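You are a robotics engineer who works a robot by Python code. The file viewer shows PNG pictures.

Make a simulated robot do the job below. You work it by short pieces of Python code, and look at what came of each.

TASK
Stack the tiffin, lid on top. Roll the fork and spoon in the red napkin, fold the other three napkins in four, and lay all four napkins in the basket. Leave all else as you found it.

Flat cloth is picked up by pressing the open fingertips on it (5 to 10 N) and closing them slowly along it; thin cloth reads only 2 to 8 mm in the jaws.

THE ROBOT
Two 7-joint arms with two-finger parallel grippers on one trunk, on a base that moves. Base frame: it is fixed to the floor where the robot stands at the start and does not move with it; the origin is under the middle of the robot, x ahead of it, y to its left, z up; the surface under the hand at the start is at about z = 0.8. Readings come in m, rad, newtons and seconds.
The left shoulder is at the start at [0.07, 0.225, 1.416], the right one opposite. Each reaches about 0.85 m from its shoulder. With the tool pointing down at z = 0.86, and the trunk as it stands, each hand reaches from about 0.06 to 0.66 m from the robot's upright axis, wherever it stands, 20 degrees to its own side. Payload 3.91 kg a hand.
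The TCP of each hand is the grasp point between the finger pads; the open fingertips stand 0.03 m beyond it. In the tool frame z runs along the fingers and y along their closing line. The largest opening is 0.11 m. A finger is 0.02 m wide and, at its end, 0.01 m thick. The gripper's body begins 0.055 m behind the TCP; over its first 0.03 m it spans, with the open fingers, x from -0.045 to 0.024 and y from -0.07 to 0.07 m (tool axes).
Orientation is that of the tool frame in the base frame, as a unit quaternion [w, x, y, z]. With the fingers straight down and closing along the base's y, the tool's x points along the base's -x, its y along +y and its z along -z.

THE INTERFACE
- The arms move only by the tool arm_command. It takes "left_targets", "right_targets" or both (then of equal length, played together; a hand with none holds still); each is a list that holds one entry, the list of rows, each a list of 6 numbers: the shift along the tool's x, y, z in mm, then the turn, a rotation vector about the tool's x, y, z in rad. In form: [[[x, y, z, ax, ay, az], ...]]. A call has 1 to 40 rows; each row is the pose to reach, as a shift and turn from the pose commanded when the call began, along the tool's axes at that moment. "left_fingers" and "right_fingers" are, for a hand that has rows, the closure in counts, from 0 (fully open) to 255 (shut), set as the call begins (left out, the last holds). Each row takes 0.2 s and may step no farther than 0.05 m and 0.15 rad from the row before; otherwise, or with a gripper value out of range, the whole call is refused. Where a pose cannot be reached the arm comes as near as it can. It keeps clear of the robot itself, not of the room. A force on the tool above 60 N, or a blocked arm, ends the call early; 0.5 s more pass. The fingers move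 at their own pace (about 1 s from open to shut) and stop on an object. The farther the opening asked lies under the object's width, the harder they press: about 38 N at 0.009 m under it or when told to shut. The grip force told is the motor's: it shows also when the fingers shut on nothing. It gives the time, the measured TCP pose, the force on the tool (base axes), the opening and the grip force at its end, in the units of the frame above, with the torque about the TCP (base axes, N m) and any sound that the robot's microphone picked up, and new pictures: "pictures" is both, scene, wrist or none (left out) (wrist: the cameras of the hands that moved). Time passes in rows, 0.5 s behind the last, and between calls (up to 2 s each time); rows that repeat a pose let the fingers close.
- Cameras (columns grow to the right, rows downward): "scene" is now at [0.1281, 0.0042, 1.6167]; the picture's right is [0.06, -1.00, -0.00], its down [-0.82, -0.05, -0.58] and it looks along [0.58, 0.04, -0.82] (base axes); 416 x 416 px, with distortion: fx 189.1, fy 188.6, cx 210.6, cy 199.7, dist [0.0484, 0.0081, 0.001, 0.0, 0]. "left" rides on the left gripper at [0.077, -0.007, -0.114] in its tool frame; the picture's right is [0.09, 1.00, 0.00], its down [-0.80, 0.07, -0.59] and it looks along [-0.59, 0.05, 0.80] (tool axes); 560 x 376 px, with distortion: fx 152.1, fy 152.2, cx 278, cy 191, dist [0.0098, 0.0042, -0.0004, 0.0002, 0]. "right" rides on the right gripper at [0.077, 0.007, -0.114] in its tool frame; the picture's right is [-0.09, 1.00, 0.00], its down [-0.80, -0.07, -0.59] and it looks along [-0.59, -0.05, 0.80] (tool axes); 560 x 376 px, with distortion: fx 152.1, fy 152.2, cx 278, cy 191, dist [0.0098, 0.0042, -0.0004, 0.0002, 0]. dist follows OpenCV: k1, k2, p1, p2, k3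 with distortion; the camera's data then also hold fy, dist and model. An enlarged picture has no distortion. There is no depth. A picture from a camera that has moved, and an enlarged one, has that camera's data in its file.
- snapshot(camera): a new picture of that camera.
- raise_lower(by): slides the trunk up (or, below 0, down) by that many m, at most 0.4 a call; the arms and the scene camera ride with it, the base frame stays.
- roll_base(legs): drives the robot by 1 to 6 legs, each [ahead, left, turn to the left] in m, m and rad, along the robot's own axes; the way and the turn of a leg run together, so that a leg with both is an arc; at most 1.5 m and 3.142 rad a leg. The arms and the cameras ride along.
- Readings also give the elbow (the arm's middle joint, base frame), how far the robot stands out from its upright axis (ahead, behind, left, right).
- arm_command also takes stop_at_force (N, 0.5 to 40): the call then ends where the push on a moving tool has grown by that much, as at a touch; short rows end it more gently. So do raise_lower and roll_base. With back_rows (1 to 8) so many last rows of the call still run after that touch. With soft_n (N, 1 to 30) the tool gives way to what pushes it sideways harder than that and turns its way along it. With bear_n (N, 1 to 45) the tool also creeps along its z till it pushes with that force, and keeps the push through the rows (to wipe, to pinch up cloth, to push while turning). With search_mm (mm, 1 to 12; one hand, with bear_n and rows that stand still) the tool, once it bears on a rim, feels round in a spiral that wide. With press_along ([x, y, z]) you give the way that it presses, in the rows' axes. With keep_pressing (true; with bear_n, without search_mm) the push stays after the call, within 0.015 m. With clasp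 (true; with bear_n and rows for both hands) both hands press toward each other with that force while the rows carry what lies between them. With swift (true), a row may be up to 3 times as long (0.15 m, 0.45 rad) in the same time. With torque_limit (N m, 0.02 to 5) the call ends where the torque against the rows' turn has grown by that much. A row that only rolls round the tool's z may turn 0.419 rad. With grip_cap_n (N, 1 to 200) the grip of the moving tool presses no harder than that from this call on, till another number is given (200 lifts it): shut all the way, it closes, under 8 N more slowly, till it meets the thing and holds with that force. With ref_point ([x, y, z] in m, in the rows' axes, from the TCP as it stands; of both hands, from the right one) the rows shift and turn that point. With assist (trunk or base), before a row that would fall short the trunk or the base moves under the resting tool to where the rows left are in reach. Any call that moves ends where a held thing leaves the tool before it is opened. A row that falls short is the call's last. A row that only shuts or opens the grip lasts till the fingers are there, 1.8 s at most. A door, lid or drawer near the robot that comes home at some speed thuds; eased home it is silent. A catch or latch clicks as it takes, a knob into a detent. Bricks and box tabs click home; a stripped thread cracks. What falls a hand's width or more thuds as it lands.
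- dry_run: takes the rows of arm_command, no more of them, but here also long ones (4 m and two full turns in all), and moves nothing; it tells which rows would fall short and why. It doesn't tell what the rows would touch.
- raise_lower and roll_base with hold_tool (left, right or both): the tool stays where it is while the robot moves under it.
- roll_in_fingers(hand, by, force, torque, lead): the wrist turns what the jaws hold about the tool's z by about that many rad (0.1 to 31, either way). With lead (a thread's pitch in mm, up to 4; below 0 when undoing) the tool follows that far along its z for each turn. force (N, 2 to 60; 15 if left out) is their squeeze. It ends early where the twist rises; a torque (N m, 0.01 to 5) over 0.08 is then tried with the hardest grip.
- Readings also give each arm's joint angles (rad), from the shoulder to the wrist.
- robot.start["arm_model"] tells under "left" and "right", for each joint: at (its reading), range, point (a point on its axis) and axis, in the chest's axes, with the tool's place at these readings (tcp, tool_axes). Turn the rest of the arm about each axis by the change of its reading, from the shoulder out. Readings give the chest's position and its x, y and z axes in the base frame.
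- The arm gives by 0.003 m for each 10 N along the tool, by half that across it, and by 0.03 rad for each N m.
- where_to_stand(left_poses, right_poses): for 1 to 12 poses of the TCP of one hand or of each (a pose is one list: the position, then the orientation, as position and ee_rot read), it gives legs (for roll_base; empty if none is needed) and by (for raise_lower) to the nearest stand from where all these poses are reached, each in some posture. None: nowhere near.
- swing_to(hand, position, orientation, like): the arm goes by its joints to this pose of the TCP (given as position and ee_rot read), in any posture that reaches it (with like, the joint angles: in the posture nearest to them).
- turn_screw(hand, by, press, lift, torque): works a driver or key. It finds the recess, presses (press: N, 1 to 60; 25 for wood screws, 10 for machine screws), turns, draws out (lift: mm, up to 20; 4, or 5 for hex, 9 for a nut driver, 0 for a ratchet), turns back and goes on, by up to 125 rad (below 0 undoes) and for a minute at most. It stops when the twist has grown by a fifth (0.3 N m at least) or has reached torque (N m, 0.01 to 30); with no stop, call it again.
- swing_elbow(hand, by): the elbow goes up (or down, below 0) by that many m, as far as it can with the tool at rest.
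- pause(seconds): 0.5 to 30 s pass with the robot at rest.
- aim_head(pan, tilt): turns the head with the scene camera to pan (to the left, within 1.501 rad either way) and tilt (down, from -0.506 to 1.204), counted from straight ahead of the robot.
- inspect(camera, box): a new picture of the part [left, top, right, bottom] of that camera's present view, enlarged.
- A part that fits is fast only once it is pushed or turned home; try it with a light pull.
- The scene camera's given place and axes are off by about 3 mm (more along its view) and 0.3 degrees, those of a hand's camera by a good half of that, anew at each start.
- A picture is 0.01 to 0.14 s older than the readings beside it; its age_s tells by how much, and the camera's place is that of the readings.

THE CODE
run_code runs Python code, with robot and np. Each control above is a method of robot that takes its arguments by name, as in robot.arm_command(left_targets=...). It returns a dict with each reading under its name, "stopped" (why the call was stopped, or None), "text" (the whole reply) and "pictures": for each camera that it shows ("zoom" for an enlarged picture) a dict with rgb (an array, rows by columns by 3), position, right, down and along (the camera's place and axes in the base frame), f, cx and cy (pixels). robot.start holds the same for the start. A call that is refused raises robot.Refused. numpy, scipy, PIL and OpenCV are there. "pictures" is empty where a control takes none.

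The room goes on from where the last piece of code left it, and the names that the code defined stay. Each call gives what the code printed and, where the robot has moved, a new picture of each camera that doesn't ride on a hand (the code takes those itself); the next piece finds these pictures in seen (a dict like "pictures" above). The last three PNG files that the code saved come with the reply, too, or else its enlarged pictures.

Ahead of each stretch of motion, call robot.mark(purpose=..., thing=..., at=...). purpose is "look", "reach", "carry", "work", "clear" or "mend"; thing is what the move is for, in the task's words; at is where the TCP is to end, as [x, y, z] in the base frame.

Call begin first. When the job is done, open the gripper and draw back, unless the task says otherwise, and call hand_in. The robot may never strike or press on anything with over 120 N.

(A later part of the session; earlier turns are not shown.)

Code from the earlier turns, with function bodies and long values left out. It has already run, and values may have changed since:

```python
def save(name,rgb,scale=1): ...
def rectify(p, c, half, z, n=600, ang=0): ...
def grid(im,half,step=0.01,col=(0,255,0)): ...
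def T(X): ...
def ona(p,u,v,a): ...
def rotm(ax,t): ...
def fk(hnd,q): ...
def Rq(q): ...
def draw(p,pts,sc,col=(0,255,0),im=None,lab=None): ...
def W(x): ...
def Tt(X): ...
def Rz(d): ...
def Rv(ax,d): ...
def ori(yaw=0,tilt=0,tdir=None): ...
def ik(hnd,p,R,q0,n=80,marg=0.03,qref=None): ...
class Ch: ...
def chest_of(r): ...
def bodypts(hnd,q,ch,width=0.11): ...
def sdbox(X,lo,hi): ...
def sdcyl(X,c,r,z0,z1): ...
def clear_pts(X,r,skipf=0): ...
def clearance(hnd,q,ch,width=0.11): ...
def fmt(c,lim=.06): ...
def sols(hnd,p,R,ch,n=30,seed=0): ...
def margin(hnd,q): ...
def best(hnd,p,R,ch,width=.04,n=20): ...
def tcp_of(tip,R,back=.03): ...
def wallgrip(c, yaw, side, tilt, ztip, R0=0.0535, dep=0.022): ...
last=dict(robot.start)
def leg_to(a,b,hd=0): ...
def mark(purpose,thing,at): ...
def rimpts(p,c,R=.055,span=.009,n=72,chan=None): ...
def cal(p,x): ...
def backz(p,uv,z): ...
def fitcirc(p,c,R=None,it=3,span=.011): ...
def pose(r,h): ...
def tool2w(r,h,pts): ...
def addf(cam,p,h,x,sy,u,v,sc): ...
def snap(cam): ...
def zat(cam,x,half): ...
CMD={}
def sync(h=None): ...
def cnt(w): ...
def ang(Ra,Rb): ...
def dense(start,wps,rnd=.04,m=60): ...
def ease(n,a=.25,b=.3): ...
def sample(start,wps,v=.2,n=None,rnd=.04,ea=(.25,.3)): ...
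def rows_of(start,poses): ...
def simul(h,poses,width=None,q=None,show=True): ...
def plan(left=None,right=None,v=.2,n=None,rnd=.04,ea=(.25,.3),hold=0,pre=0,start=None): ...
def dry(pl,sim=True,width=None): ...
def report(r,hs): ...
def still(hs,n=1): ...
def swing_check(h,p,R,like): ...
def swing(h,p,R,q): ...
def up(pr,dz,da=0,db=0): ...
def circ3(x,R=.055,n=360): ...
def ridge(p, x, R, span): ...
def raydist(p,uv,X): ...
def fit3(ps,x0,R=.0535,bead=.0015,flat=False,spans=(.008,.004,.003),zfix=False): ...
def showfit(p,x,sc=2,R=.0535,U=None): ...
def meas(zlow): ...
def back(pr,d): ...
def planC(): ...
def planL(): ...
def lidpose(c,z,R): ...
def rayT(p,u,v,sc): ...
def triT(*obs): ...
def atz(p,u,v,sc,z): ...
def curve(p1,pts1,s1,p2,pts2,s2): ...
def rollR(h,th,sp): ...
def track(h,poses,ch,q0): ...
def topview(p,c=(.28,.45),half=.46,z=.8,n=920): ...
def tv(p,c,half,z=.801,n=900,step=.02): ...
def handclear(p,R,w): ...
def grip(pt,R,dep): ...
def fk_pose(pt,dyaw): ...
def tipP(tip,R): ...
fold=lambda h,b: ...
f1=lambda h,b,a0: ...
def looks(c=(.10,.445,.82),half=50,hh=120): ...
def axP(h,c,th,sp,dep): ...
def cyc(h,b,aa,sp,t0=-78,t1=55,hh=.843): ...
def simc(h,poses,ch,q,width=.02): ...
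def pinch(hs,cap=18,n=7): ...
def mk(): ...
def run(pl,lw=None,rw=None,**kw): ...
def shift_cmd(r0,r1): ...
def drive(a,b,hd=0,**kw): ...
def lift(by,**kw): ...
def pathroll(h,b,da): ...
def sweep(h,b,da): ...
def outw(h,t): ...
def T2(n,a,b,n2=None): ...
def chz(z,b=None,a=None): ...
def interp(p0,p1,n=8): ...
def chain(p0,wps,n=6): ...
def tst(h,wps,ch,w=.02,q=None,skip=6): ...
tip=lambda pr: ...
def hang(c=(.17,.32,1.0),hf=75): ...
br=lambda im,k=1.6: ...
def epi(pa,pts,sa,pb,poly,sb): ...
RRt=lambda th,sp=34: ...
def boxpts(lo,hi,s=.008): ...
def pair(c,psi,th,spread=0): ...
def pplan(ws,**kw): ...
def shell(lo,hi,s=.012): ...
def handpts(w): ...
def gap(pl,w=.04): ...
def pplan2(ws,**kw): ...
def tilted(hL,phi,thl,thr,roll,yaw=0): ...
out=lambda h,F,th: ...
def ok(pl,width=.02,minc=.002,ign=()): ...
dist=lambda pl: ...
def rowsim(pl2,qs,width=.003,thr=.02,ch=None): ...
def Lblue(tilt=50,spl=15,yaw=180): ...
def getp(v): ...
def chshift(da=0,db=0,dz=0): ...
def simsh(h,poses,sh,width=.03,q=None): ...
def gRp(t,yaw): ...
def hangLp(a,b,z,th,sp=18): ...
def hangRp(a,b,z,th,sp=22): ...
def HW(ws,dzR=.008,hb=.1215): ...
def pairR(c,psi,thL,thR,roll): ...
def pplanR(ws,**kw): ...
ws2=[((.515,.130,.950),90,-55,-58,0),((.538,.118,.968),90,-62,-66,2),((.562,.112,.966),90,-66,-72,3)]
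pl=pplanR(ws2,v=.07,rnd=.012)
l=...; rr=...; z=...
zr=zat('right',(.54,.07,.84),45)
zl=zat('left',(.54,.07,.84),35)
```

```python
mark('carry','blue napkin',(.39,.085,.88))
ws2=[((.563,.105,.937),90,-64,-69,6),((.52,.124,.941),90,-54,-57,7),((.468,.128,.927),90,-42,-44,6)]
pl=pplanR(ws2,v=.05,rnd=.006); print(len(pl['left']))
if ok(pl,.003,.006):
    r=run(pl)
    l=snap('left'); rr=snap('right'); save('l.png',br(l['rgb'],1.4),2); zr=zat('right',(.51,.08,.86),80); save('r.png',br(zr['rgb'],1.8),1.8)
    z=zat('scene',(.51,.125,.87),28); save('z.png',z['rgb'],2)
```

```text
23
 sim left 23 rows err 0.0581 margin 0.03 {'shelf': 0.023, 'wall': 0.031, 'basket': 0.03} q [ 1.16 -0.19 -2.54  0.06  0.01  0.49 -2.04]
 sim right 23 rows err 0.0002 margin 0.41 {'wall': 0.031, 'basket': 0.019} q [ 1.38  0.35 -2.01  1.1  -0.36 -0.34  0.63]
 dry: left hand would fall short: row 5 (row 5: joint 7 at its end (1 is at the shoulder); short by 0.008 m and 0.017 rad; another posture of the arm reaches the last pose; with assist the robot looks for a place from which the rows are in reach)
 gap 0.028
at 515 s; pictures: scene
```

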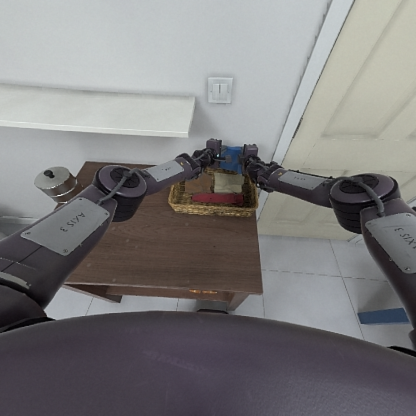

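```python
keep=dict(CMD)
r=robot.raise_lower(by=-.04,hold_tool='both'); last.update(r); report(r,['left','right']); sync()
pl=pplanR(ws2,v=.05,rnd=.006); print(len(pl['left']))
if ok(pl,.003,.006):
    r=run(pl)
    l=snap('left'); rr=snap('right'); save('l.png',br(l['rgb'],1.4),2); zr=zat('right',(.51,.08,.86),80); save('r.png',br(zr['rgb'],1.8),1.8)
    z=zat('scene',(.51,.125,.87),28); save('z.png',z['rgb'],2)
```

```text
left tcp [0.5346 0.1655 0.9802] tip [0.5594 0.1528 0.9692] err mm [-1.3  0.9  0.6] 0.003 rad F [-1.4 -0.8 -0.4] M [-0.05 -0.23 -0.05] w 0.0027 gf 23.7 q [ 1.35  0.09 -2.14  0.7   0.13 -0.15 -2.6 ]
right tcp [0.535  0.066  0.9725] tip [0.5631 0.0711 0.9633] err mm [-0.3 -1.  -0.1] 0.006 rad F [4.1 2.9 1.8] M [-0.12  0.74 -0.53] w 0.0018 gf 22.9 q [ 1.36  0.28 -2.15  0.9   0.18 -0.46  0.46]
t 516.3 chest z 1.3002 stopped: None
23
 sim left 23 rows err 0.0002 margin 0.38 {'shelf': 0.03, 'wall': 0.031, 'basket': 0.037} q [ 1.49  0.28 -2.07  1.09 -0.26 -0.08 -2.41]
 sim right 23 rows err 0.0002 margin 0.41 {'wall': 0.031, 'basket': 0.019} q [ 1.47  0.39 -1.99  1.19 -0.43 -0.35  0.66]
 dry: every row is in reach
 gap 0.027
left tcp [0.4508 0.1809 0.951 ] tip [0.4691 0.168  0.9311] err mm [ 1.9  0.5 -1.3] 0.009 rad F [0.1 0.1 0.4] M [-0.23 -0.11 -0.09] w 0.0027 gf 23.2 q [ 1.49  0.29 -2.07  1.11 -0.24 -0.1  -2.41]
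right tcp [0.4483 0.0835 0.9428] tip [0.4689 0.0888 0.9216] err mm [-0.1  0.3 -0.2] 0.002 rad F [3.1 0.5 0.8] M [ 0.13  0.5  -0.06] w 0.0018 gf 22.5 q [ 1.46  0.4  -1.97  1.21 -0.44 -0.36  0.65]
t 521.8 chest z 1.3 stopped: None left joints allow a turn about the tool's z of: [1.047, -5.411] right joints allow a turn about the tool's z of: [4.538, -4.189]
at 522 s; pictures: scene, l.png, r.png, z.png
```

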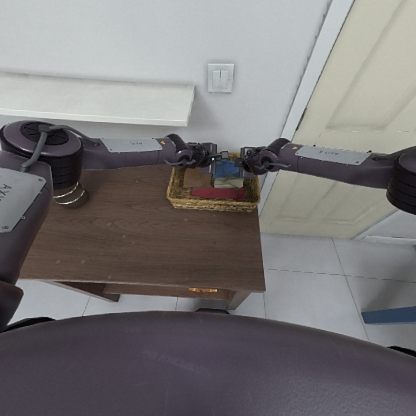

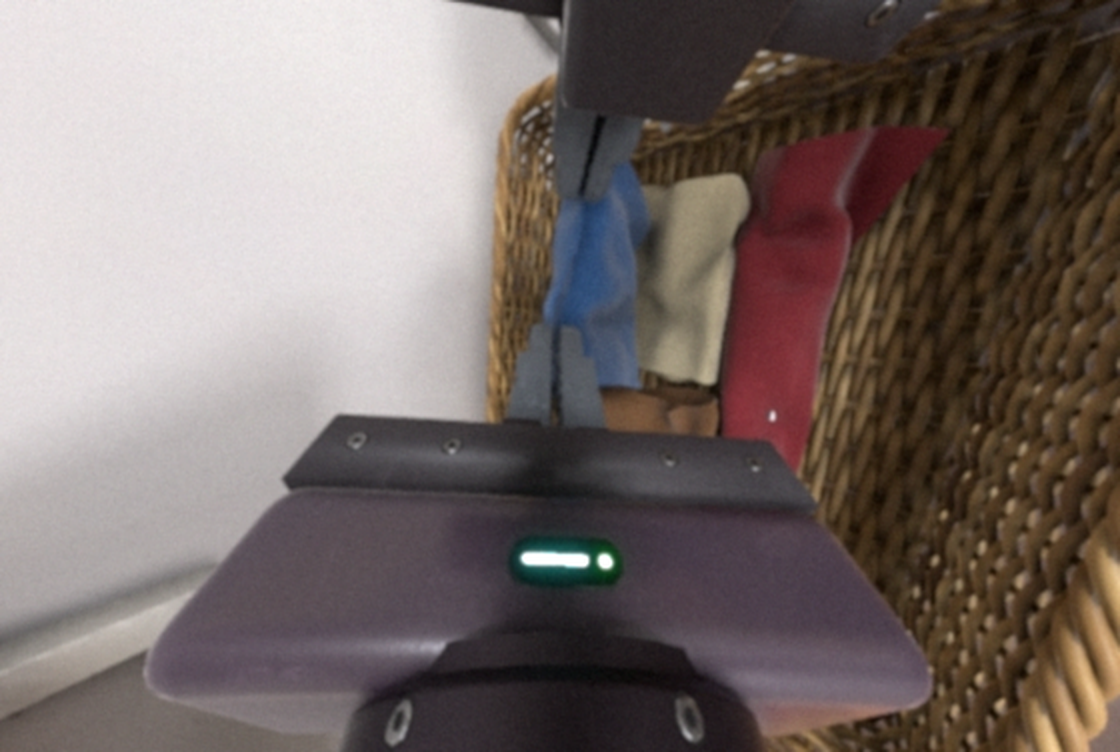

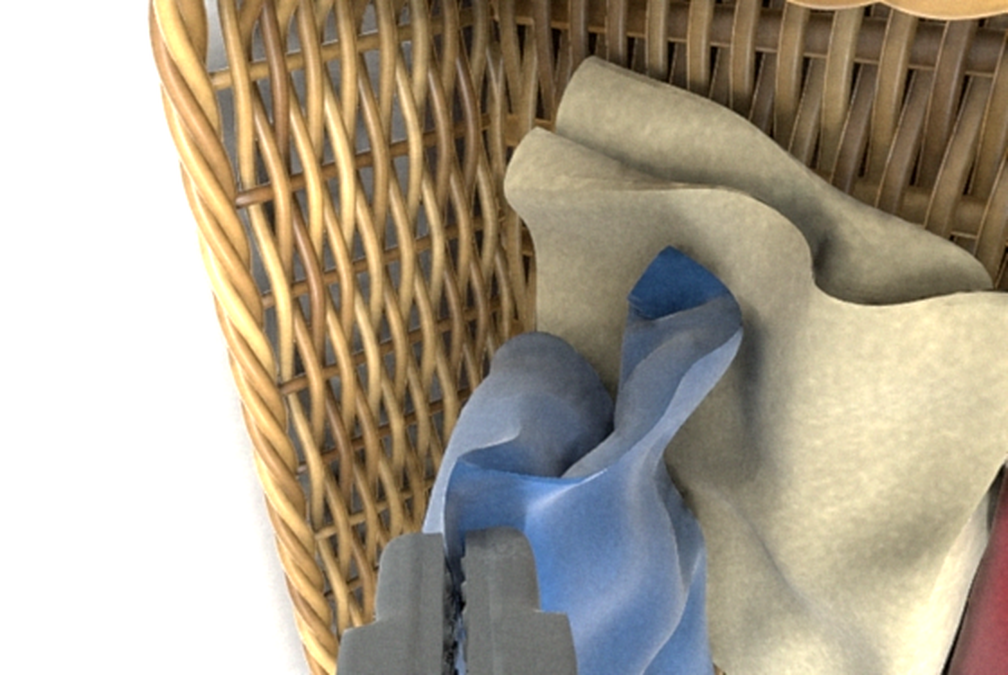

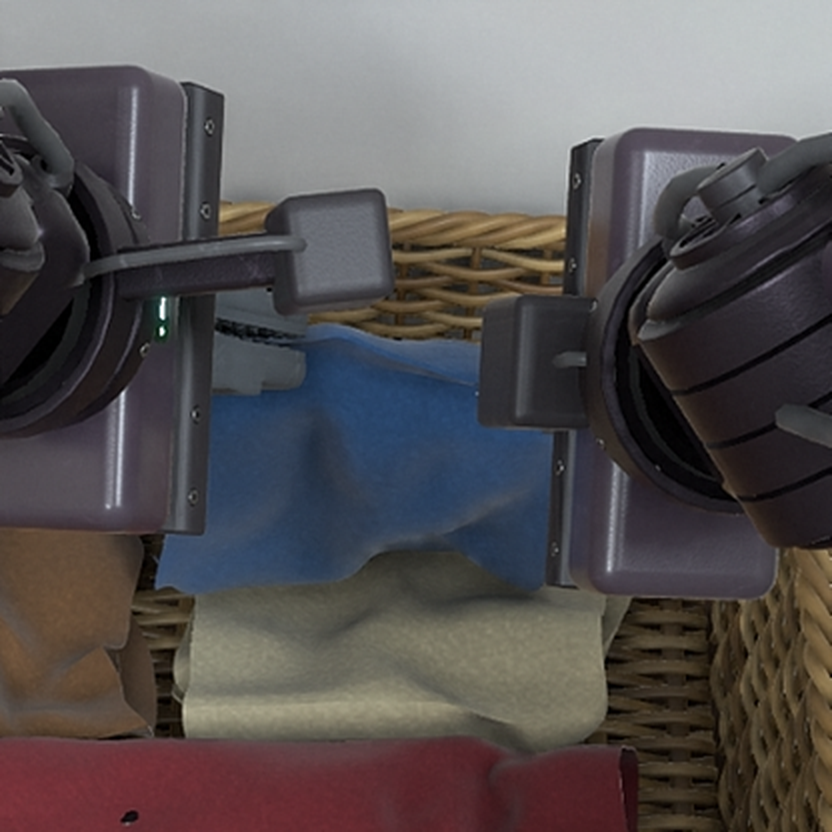

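```python
print('L',triT((l,638,386,2),(z,156,586,2)))
print('Rbulge',triT((l,650,215,2),(zr,742,325,1.8),(z,540,590,2)))
zl=zat('left',(.48,.15,.84),60); save('l.png',br(zl['rgb'],1.8),1.8)
zr=zat('right',(.49,.12,.85),60); save('r.png',br(zr['rgb'],1.8),1.8)
for u,v in [(156,586),(260,588),(340,580),(420,550),(540,590)]: print(atz(z,u,v,2,.82))
print(atz(zr,668,247,1.8,.815))
```

```text
L (array([0.4623, 0.2013, 0.8321]), [0.0004, 0.0004])
Rbulge (array([0.4706, 0.079 , 0.831 ]), [0.0022, 0.0004, 0.0021])
[0.4729 0.2015 0.82  ]
[0.4741 0.1684 0.82  ]
[0.4792 0.143  0.82  ]
[0.4937 0.1176 0.82  ]
[0.479  0.0793 0.82  ]
[0.4798 0.1156 0.815 ]
at 522 s; pictures: l.png, r.png
```

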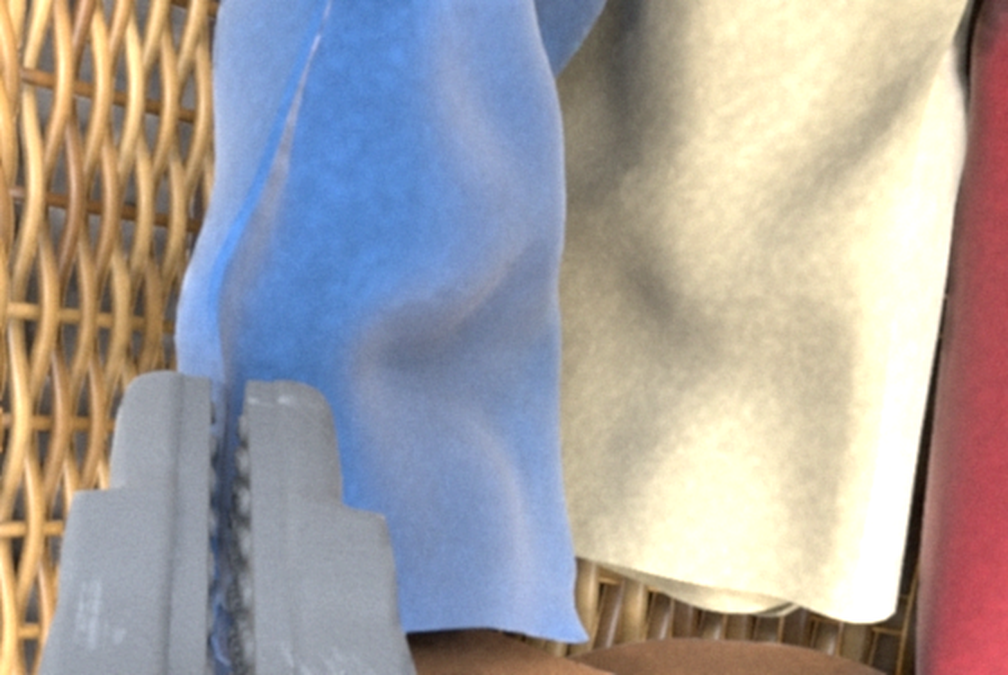

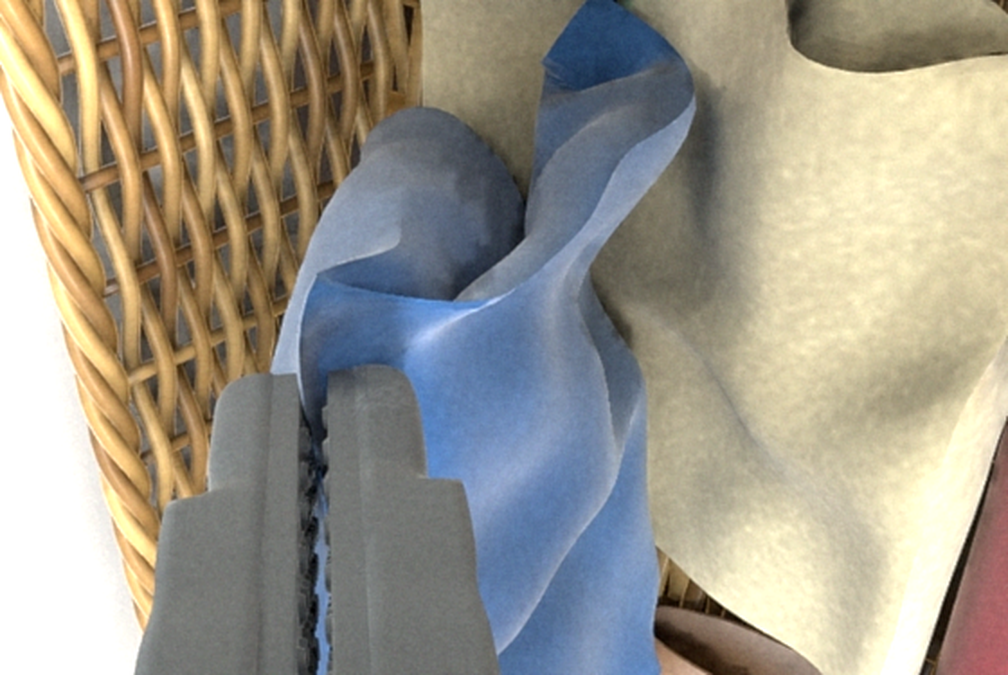

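```python
for u,v in [(612,0),(545,65),(430,108),(370,140)]: print([atz(zr,u,v,1.8,zz) for zz in (.812,.822,.832)])
save('t.png',br(tv(rr,(.49,.12),.09,.817,step=.01),1.8),1)
save('t2.png',br(tv(l,(.49,.14),.10,.817,step=.01),1.8),1)
```

```text
[array([0.4985, 0.076 , 0.812 ]), array([0.4922, 0.0714, 0.822 ]), array([0.4859, 0.0669, 0.832 ])]
[array([0.5116, 0.0902, 0.812 ]), array([0.5047, 0.085 , 0.822 ]), array([0.4978, 0.0797, 0.832 ])]
[array([0.5395, 0.1056, 0.812 ]), array([0.5312, 0.0995, 0.822 ]), array([0.5228, 0.0935, 0.832 ])]
[array([0.5567, 0.1172, 0.812 ]), array([0.5475, 0.1105, 0.822 ]), array([0.5383, 0.1039, 0.832 ])]
at 522 s; pictures: t.png, t2.png
```

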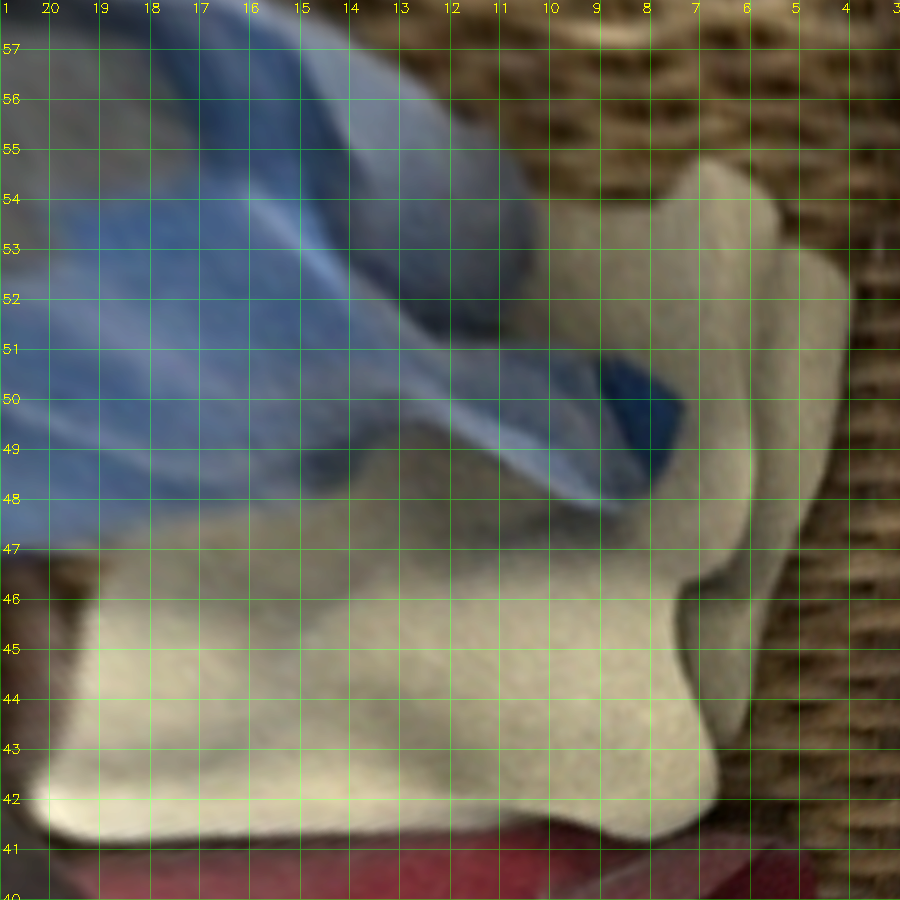

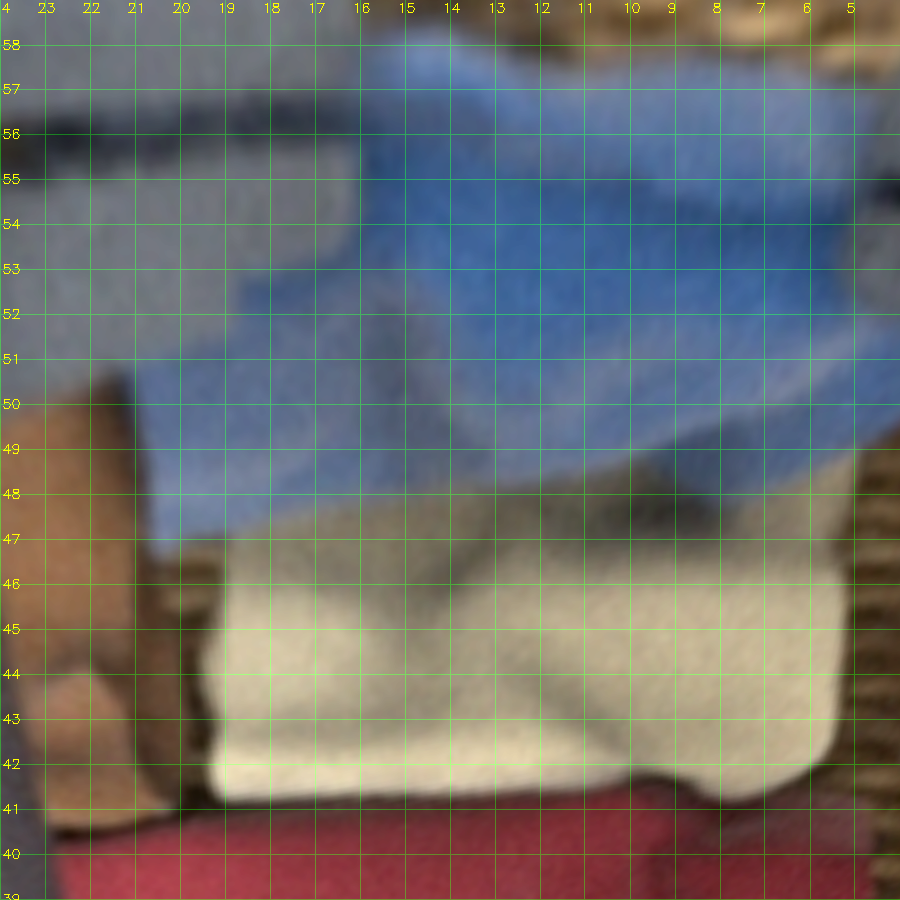

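```python
ws2=[((.425,.126,.896),90,-31,-32,3),((.398,.124,.870),90,-24,-24,1),((.386,.124,.856),90,-20,-20,0)]
pl=pplanR(ws2,v=.05,rnd=.01); print(len(pl['left']))
if ok(pl,.016,.006):
    r=run(pl)
    l=snap('left'); rr=snap('right'); zl=zat('left',(.45,.13,.83),80); save('l.png',br(zl['rgb'],1.8),1.8); zr=zat('right',(.45,.10,.83),90); save('r.png',br(zr['rgb'],1.8),1.8)
    z=zat('scene',(.46,.125,.85),28); save('z.png',z['rgb'],2)
```

```text
18
 sim left 18 rows err 0.0001 margin 0.49 {'table': 0.048, 'shelf': 0.032, 'basket': 0.019} q [ 1.42  0.24 -2.05  1.05 -0.48  0.13 -2.27]
 sim right 18 rows err 0.0001 margin 0.60 {'table': 0.047, 'basket': 0.022} q [ 1.41  0.35 -1.92  1.11 -0.77 -0.08  0.75]
 dry: every row is in reach
 gap 0.027
left tcp [0.3763 0.1762 0.8826] tip [0.3856 0.1633 0.8572] err mm [ 0.1 -0.4 -0.2] 0.003 rad F [ 1.1 -0.1  0.8] M [-0.06  0.16 -0.06] w 0.0027 gf 23.4 q [ 1.43  0.26 -2.05  1.08 -0.48  0.12 -2.27]
right tcp [0.3764 0.079  0.8825] tip [0.3866 0.0843 0.8548] err mm [0.1 0.1 0.1] 0.005 rad F [ 2.  -0.8  1.3] M [0.3  0.3  0.15] w 0.0018 gf 22.6 q [ 1.42  0.36 -1.93  1.14 -0.76 -0.1   0.76]
t 525.8 chest z 1.2993 stopped: None left joints allow a turn about the tool's z of: [1.047, -6.283] right joints allow a turn about the tool's z of: [4.363, -4.189]
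at 526 s; pictures: scene, l.png, r.png, z.png
```

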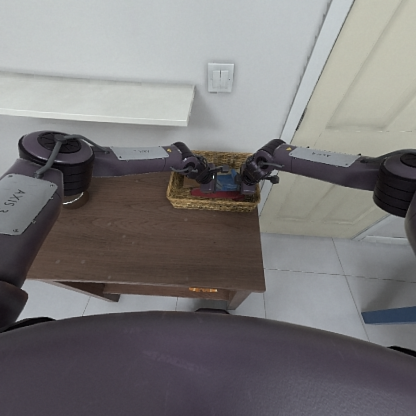

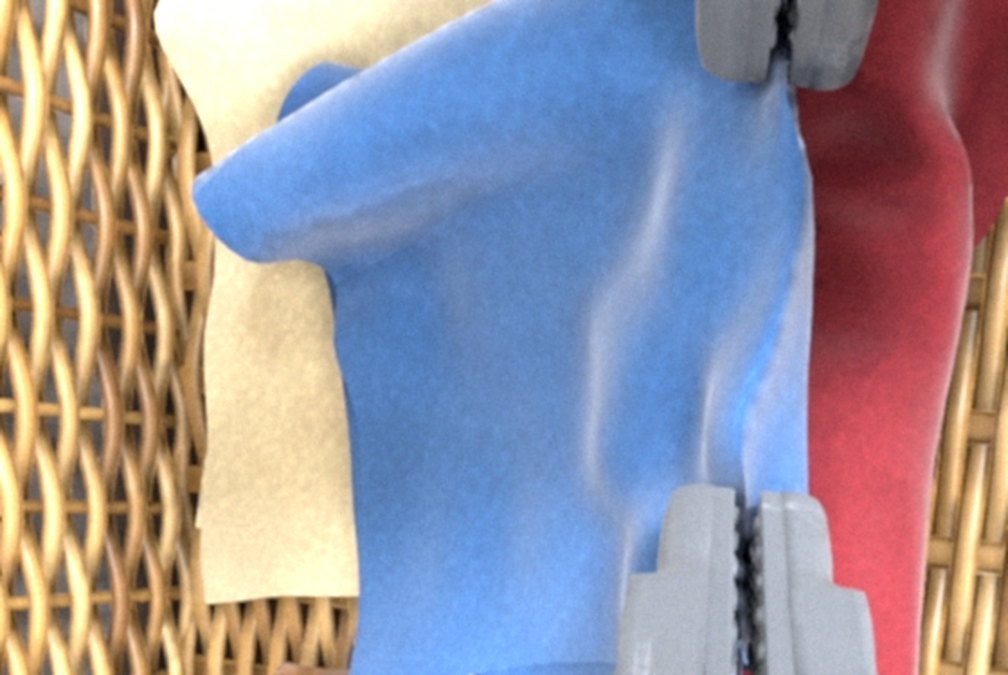

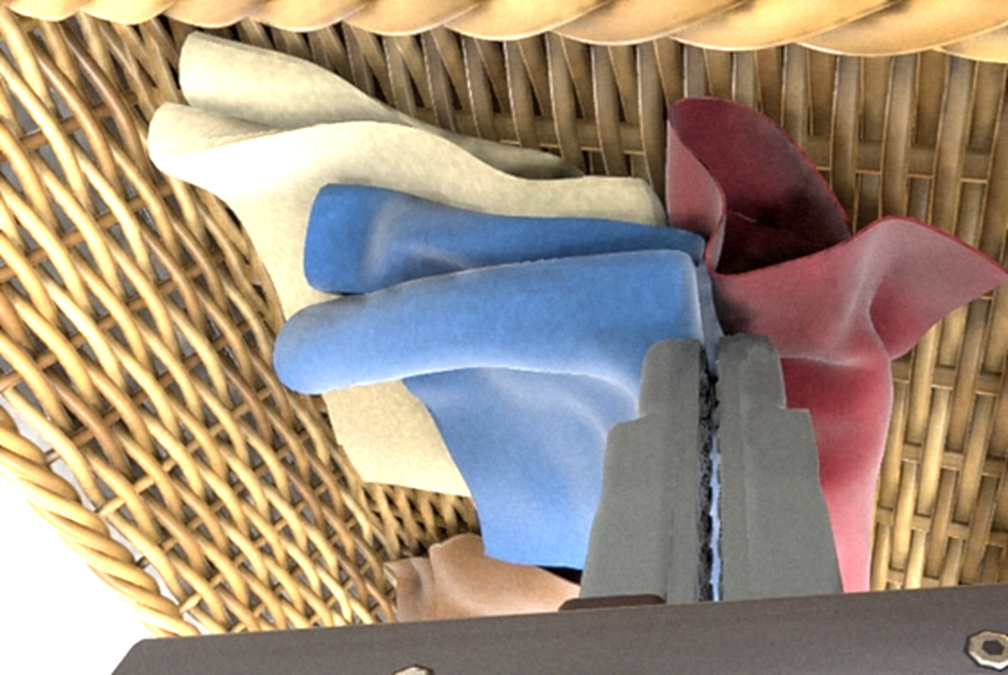

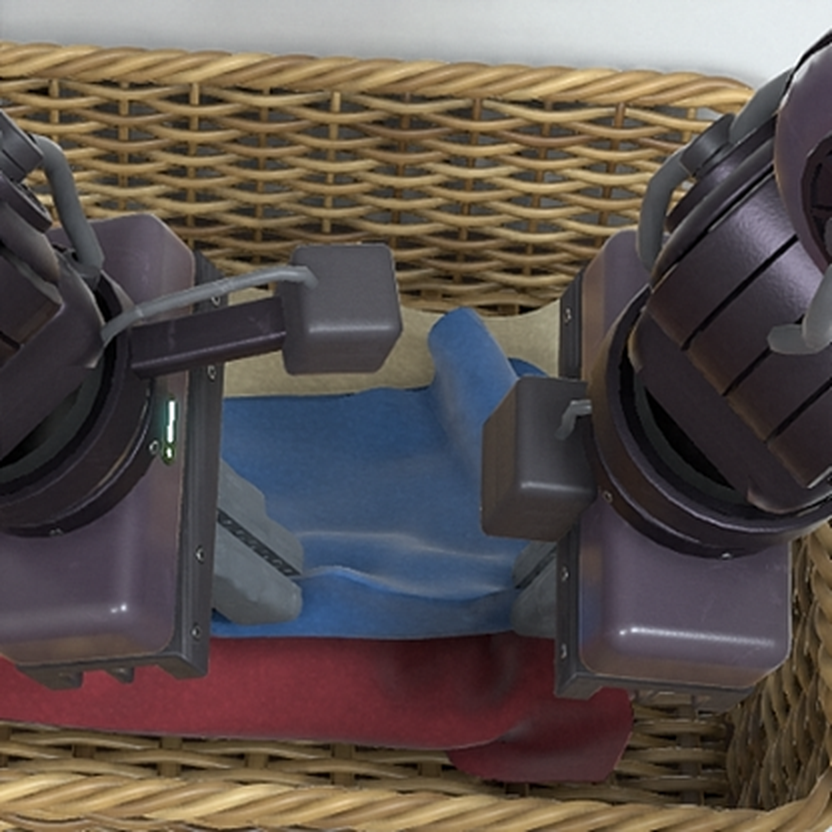

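```python
mark('clear','blue napkin',(.37,.09,.93))
run(still(['left','right'],5),lw=.018,rw=.018)
ws2=[((.378,.124,.880),90,-19,-19,0),((.372,.126,.915),90,-18,-18,0)]
pl=pplanR(ws2,v=.08,rnd=.01); print(len(pl['left']))
if ok(pl,.018,.006):
    r=run(pl)
    l=snap('left'); rr=snap('right'); zl=zat('left',(.45,.13,.83),80); save('l.png',br(zl['rgb'],1.8),1.8); zr=zat('right',(.45,.10,.83),90); save('r.png',br(zr['rgb'],1.8),1.8)
    z=zat('scene',(.46,.125,.85),28); save('z.png',z['rgb'],2)
```

```text
left tcp [0.3763 0.1765 0.8826] tip [0.3856 0.1636 0.8572] err mm [ 0.1 -0.2 -0.2] 0.004 rad F [ 0.8 -0.3  1. ] M [0.05 0.15 0.03] w 0.0177 gf 0.1 q [ 1.43  0.26 -2.05  1.08 -0.48  0.12 -2.27]
right tcp [0.3757 0.0789 0.8824] tip [0.3859 0.0842 0.8547] err mm [-0.6  0.  -0. ] 0.005 rad F [ 1.6 -0.9  0.7] M [0.32 0.37 0.11] w 0.0178 gf 0.0 q [ 1.42  0.36 -1.93  1.15 -0.76 -0.1   0.76]
t 527.4 chest z 1.2993 stopped: None left joints allow a turn about the tool's z of: [1.047, -6.283] right joints allow a turn about the tool's z of: [4.363, -4.189]
5
 sim left 5 rows err 0.0001 margin 0.52 {'table': 0.056, 'shelf': 0.034, 'basket': 0.022} q [ 1.55  0.33 -2.01  1.23 -0.6   0.13 -2.2 ]
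 sim right 5 rows err 0.0001 margin 0.56 {'table': 0.055, 'basket': 0.028} q [ 1.52  0.41 -1.88  1.26 -0.91 -0.07  0.83]
 dry: every row is in reach
 gap 0.027
left tcp [0.3638 0.1789 0.9425] tip [0.3722 0.166  0.9168] err mm [0.7 0.3 0.4] 0.005 rad F [-0.7 -0.9 -1.7] M [-0.19 -0.16 -0.06] w 0.0177 gf 0.1 q [ 1.56  0.34 -2.    1.26 -0.6   0.13 -2.2 ]
right tcp [0.3636 0.0808 0.9417] tip [0.3728 0.0861 0.9136] err mm [ 0.3 -0.1 -0. ] 0.005 rad F [ 1.5 -0.5  0.1] M [ 0.15  0.33 -0.02] w 0.0178 gf 0.1 q [ 1.54  0.42 -1.89  1.29 -0.9  -0.07  0.84]
t 529.0 chest z 1.2974 stopped: None left joints allow a turn about the tool's z of: [1.222, -6.283] right joints allow a turn about the tool's z of: [4.363, -4.189]
at 529 s; pictures: scene, l.png, r.png, z.png
```

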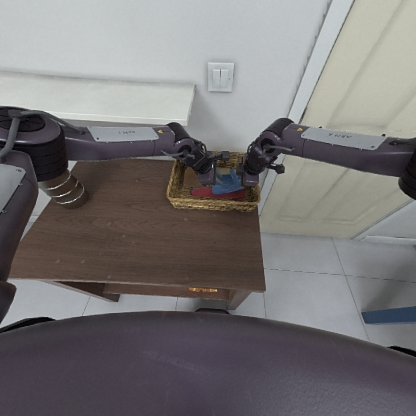

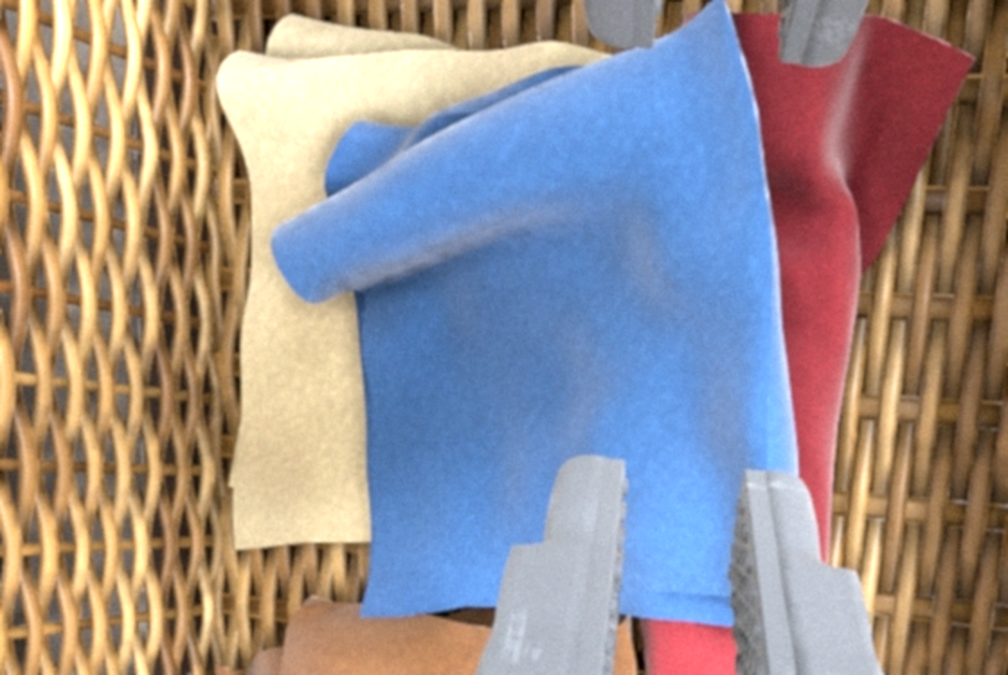

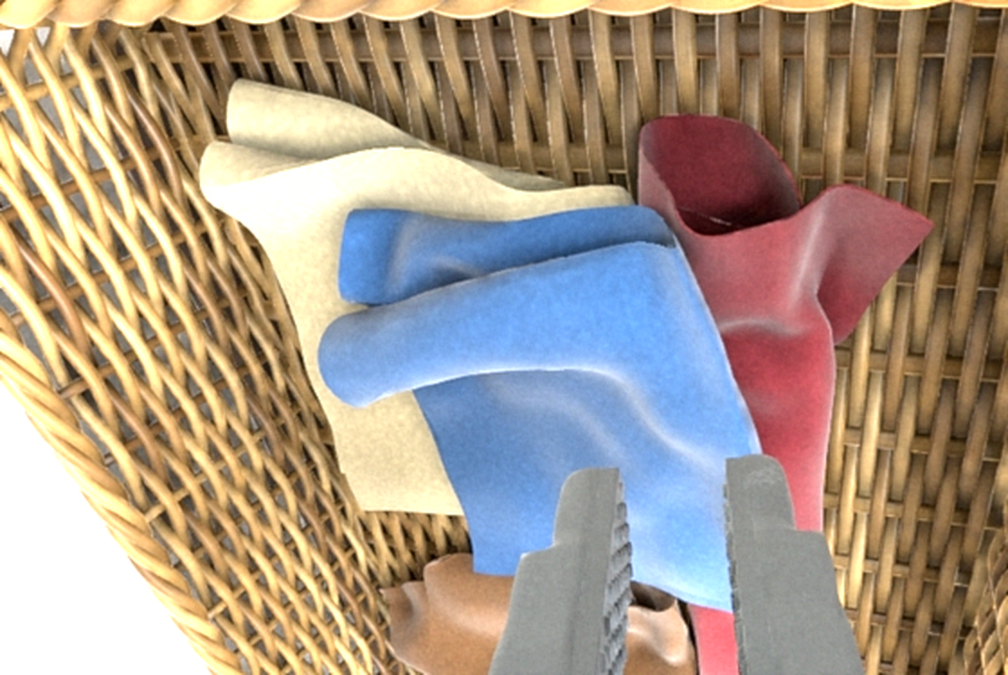

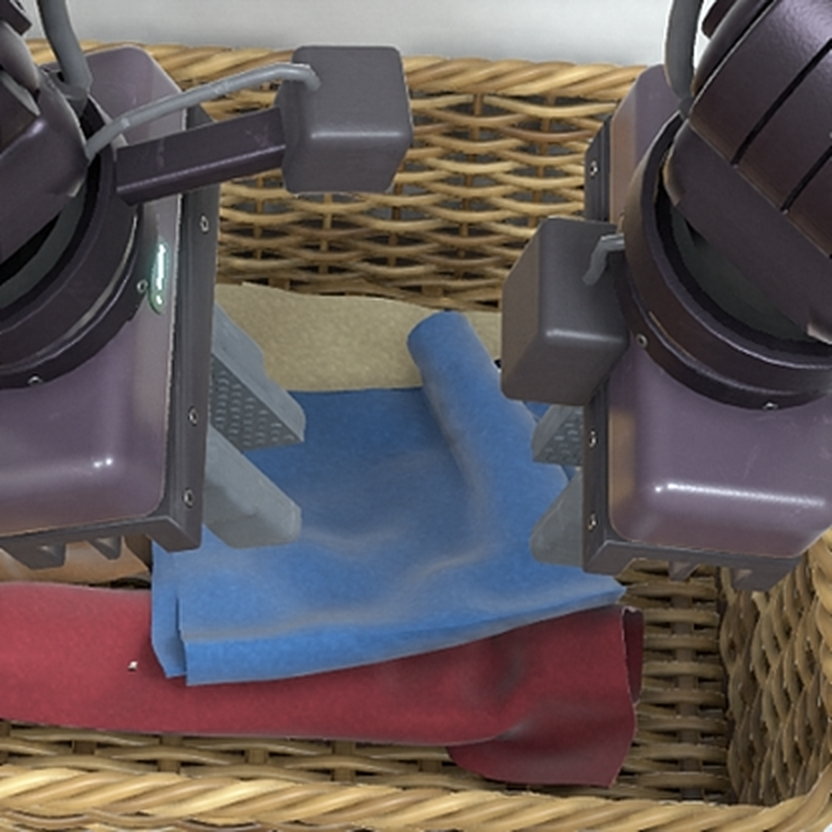

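```python
print('tip',triT((zl,274,240,1.8),(zr,330,320,1.8),(z,462,313,2)))
print('tip2',triT((zl,310,302,1.8),(zr,352,405,1.8),(z,409,337,2)))
print('root',triT((zl,356,292,1.8),(zr,414,390,1.8),(z,422,388,2)))
print('low corner',triT((zl,355,122,1.8),(zr,350,210,1.8)))
print('centre corner',triT((zl,725,0,1.8),(zr,675,245,1.8),(z,626,590,2)))
print('far L',triT((zl,362,617,1.8),(zr,474,573,1.8)))
print([atz(z,188,685,2,zz) for zz in (.825,.835)])
save('t.png',br(tv(l,(.46,.14),.11,.822,step=.01),1.8),1)
```

```text
tip (array([0.5216, 0.1054, 0.8242]), [0.0014, 0.0055, 0.0042])
tip2 (array([0.5031, 0.1234, 0.8379]), [0.0018, 0.0022, 0.0006])
root (array([0.487 , 0.1197, 0.8327]), [0.0029, 0.0018, 0.0017])
low corner (array([0.5009, 0.0725, 0.8165]), [0.0015, 0.0015])
centre corner (array([0.3877, 0.0612, 0.8555]), [0.0008, 0.0005, 0.001])
far L (array([0.496 , 0.2125, 0.819 ]), [0.0001, 0.0001])
[array([0.3693, 0.1865, 0.825 ]), array([0.3618, 0.1863, 0.835 ])]
at 529 s; pictures: t.png
```

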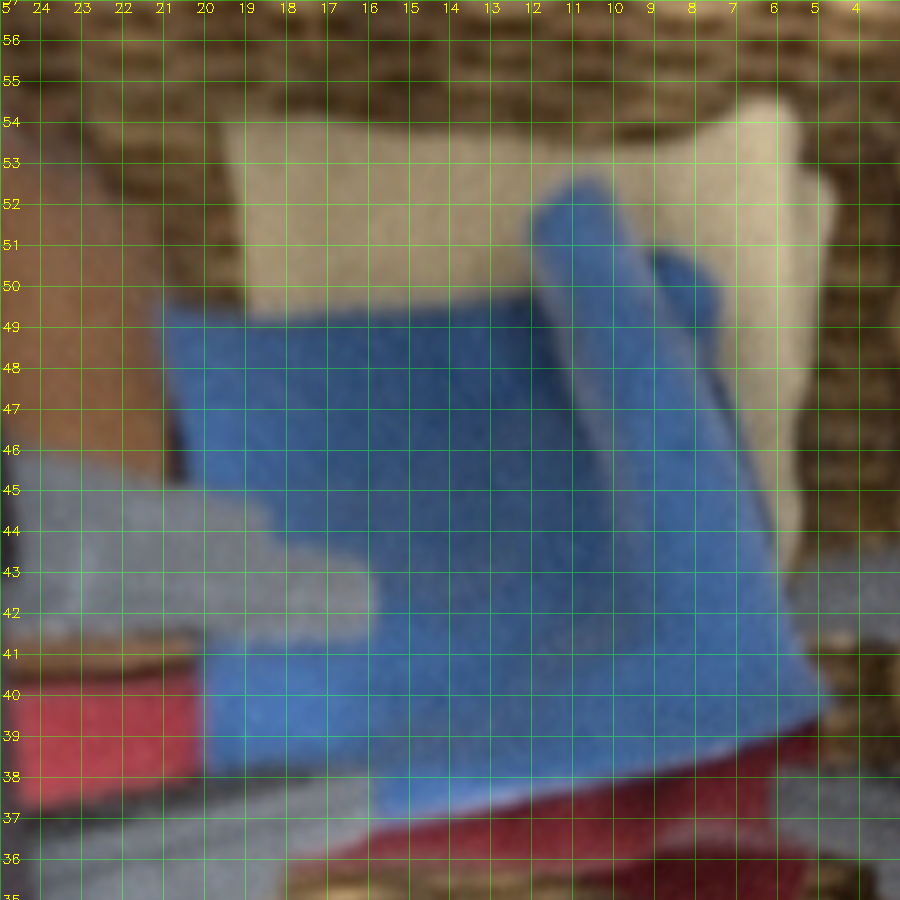

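```python
def RS(a,b,z,th=-36,sp=6): return tipP((a,b,z),rollR('right',th,sp))
preL=tipP((.44,.285,.93),ori(180,42,0))
plA=plan(left=[tipP((.385,.235,.94),Rv([1,0,0],-14)@ori(135,30,0)),preL],right=[RS(.41,.10,.915,-24,9),RS(.478,.139,.878)],v=.1)
print(len(plA['left'])); ok(plA,.026,.01)
plB=plan(right=[RS(.490,.139,.837),RS(.490,.108,.838),RS(.488,.082,.846),RS(.465,.085,.90,-32)],v=.05,rnd=.006,start={'right':plA['right'][-1]})
print(len(plB['right'])); simul('right',plA['right']+plB['right'],.003,None,True)
print(gap({'left':[preL]*len(plB['right']),'right':plB['right']},.026).min())
for dz in (0,-.06,-.1):
    print(dz,simsh('left',chain(up(CMD['left'],0),[preL,tipP((.546,.245,.814),ori(180,42,0))],10),(0,0,dz)))
```

```text
35
 sim left 35 rows err 0.0002 margin 0.56 {'shelf': 0.013, 'basket': 0.048} q [ 1.35  0.48 -1.71  1.31 -0.7  -0.62 -0.97]
 sim right 35 rows err 0.0001 margin 0.47 {'basket': 0.048} q [ 1.39  0.06 -1.99  0.77 -0.61 -0.2   0.74]
 dry: every row is in reach
 gap 0.028
21
 sim right 56 rows err 0.0002 margin 0.34 {'table': 0.03, 'basket': 0.022} q [ 1.47  0.24 -1.97  0.96 -0.69 -0.15  0.74]
0.059
0 (0.0309, 0.03, {'table': 0.018, 'shelf': 0.02, 'basket': 0.01}, array([ 1. , -0.2, -0.6,  0.1, -0. , -0.4, -2.6]))
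-0.06 (0.0006, 0.09, {'table': 0.008, 'shelf': 0.02, 'wall': 0.048, 'basket': 0.0}, array([ 1.1, -0.2, -0.6,  0.1, -0.1, -0.5, -2.5]))
-0.1 (0.0001, 0.27, {'table': 0.008, 'shelf': 0.02, 'wall': 0.047, 'basket': 0.0}, array([ 1.3, -0.1, -1.8,  0.3, -0.6, -0.2, -1.2]))
at 529 s; pictures: scene
```

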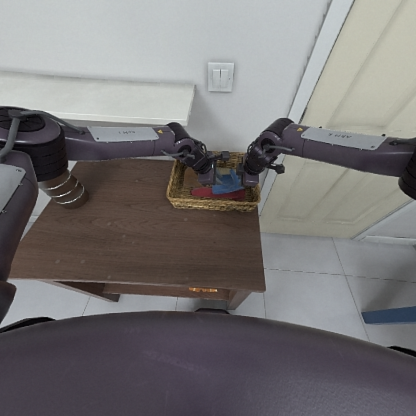

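```python
preL=tipP((.43,.275,.92),ori(180,46,0))
plA=plan(left=[tipP((.385,.23,.925),Rv([1,0,0],-12)@ori(135,34,0)),preL],right=[RS(.41,.10,.912,-24,9),RS(.478,.139,.876)],n=20)
mark('work','blue napkin',(.47,.08,.87))
if ok(plA,.026,.015):
    run(plA,lw=.026,rw=.006)
    l=snap('left'); rr=snap('right'); zl=zat('left',(.48,.26,.83),75); save('l.png',br(zl['rgb'],1.8),1.8); zr=zat('right',(.48,.12,.83),90); save('r.png',br(zr['rgb'],1.8),1.8)
    save('r2.png',br(rr['rgb'],1.5),2)
```

```text
sim left 20 rows err 0.0001 margin 0.57 {'shelf': 0.029, 'basket': 0.047} q [ 1.3   0.5  -1.71  1.38 -0.58 -0.73 -1.02]
 sim right 20 rows err 0.0002 margin 0.46 {'basket': 0.049} q [ 1.38  0.06 -1.99  0.76 -0.61 -0.2   0.74]
 dry: every row is in reach
 gap 0.028
left tcp [0.4084 0.2751 0.9412] tip [0.4299 0.2751 0.9203] err mm [-0.   0.1  0.4] 0.003 rad F [-1.4 -3.1  0.3] M [ 0.24 -0.16  0.3 ] w 0.0257 gf 0.1 q [ 1.29  0.51 -1.71  1.4  -0.58 -0.74 -1.03]
right tcp [0.4608 0.1373 0.8995] tip [0.4784 0.1405 0.8754] err mm [ 0.4  1.5 -0.6] 0.004 rad F [ 0.7 -0.1  1.2] M [ 0.07  0.24 -0.04] w 0.0057 gf 0.1 q [ 1.38  0.08 -1.96  0.78 -0.61 -0.22  0.72]
t 533.6 chest z 1.3002 stopped: None left joints allow a turn about the tool's z of: [2.618, -4.712] right joints allow a turn about the tool's z of: [4.363, -4.189]
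at 534 s; pictures: scene, l.png, r.png, r2.png
```

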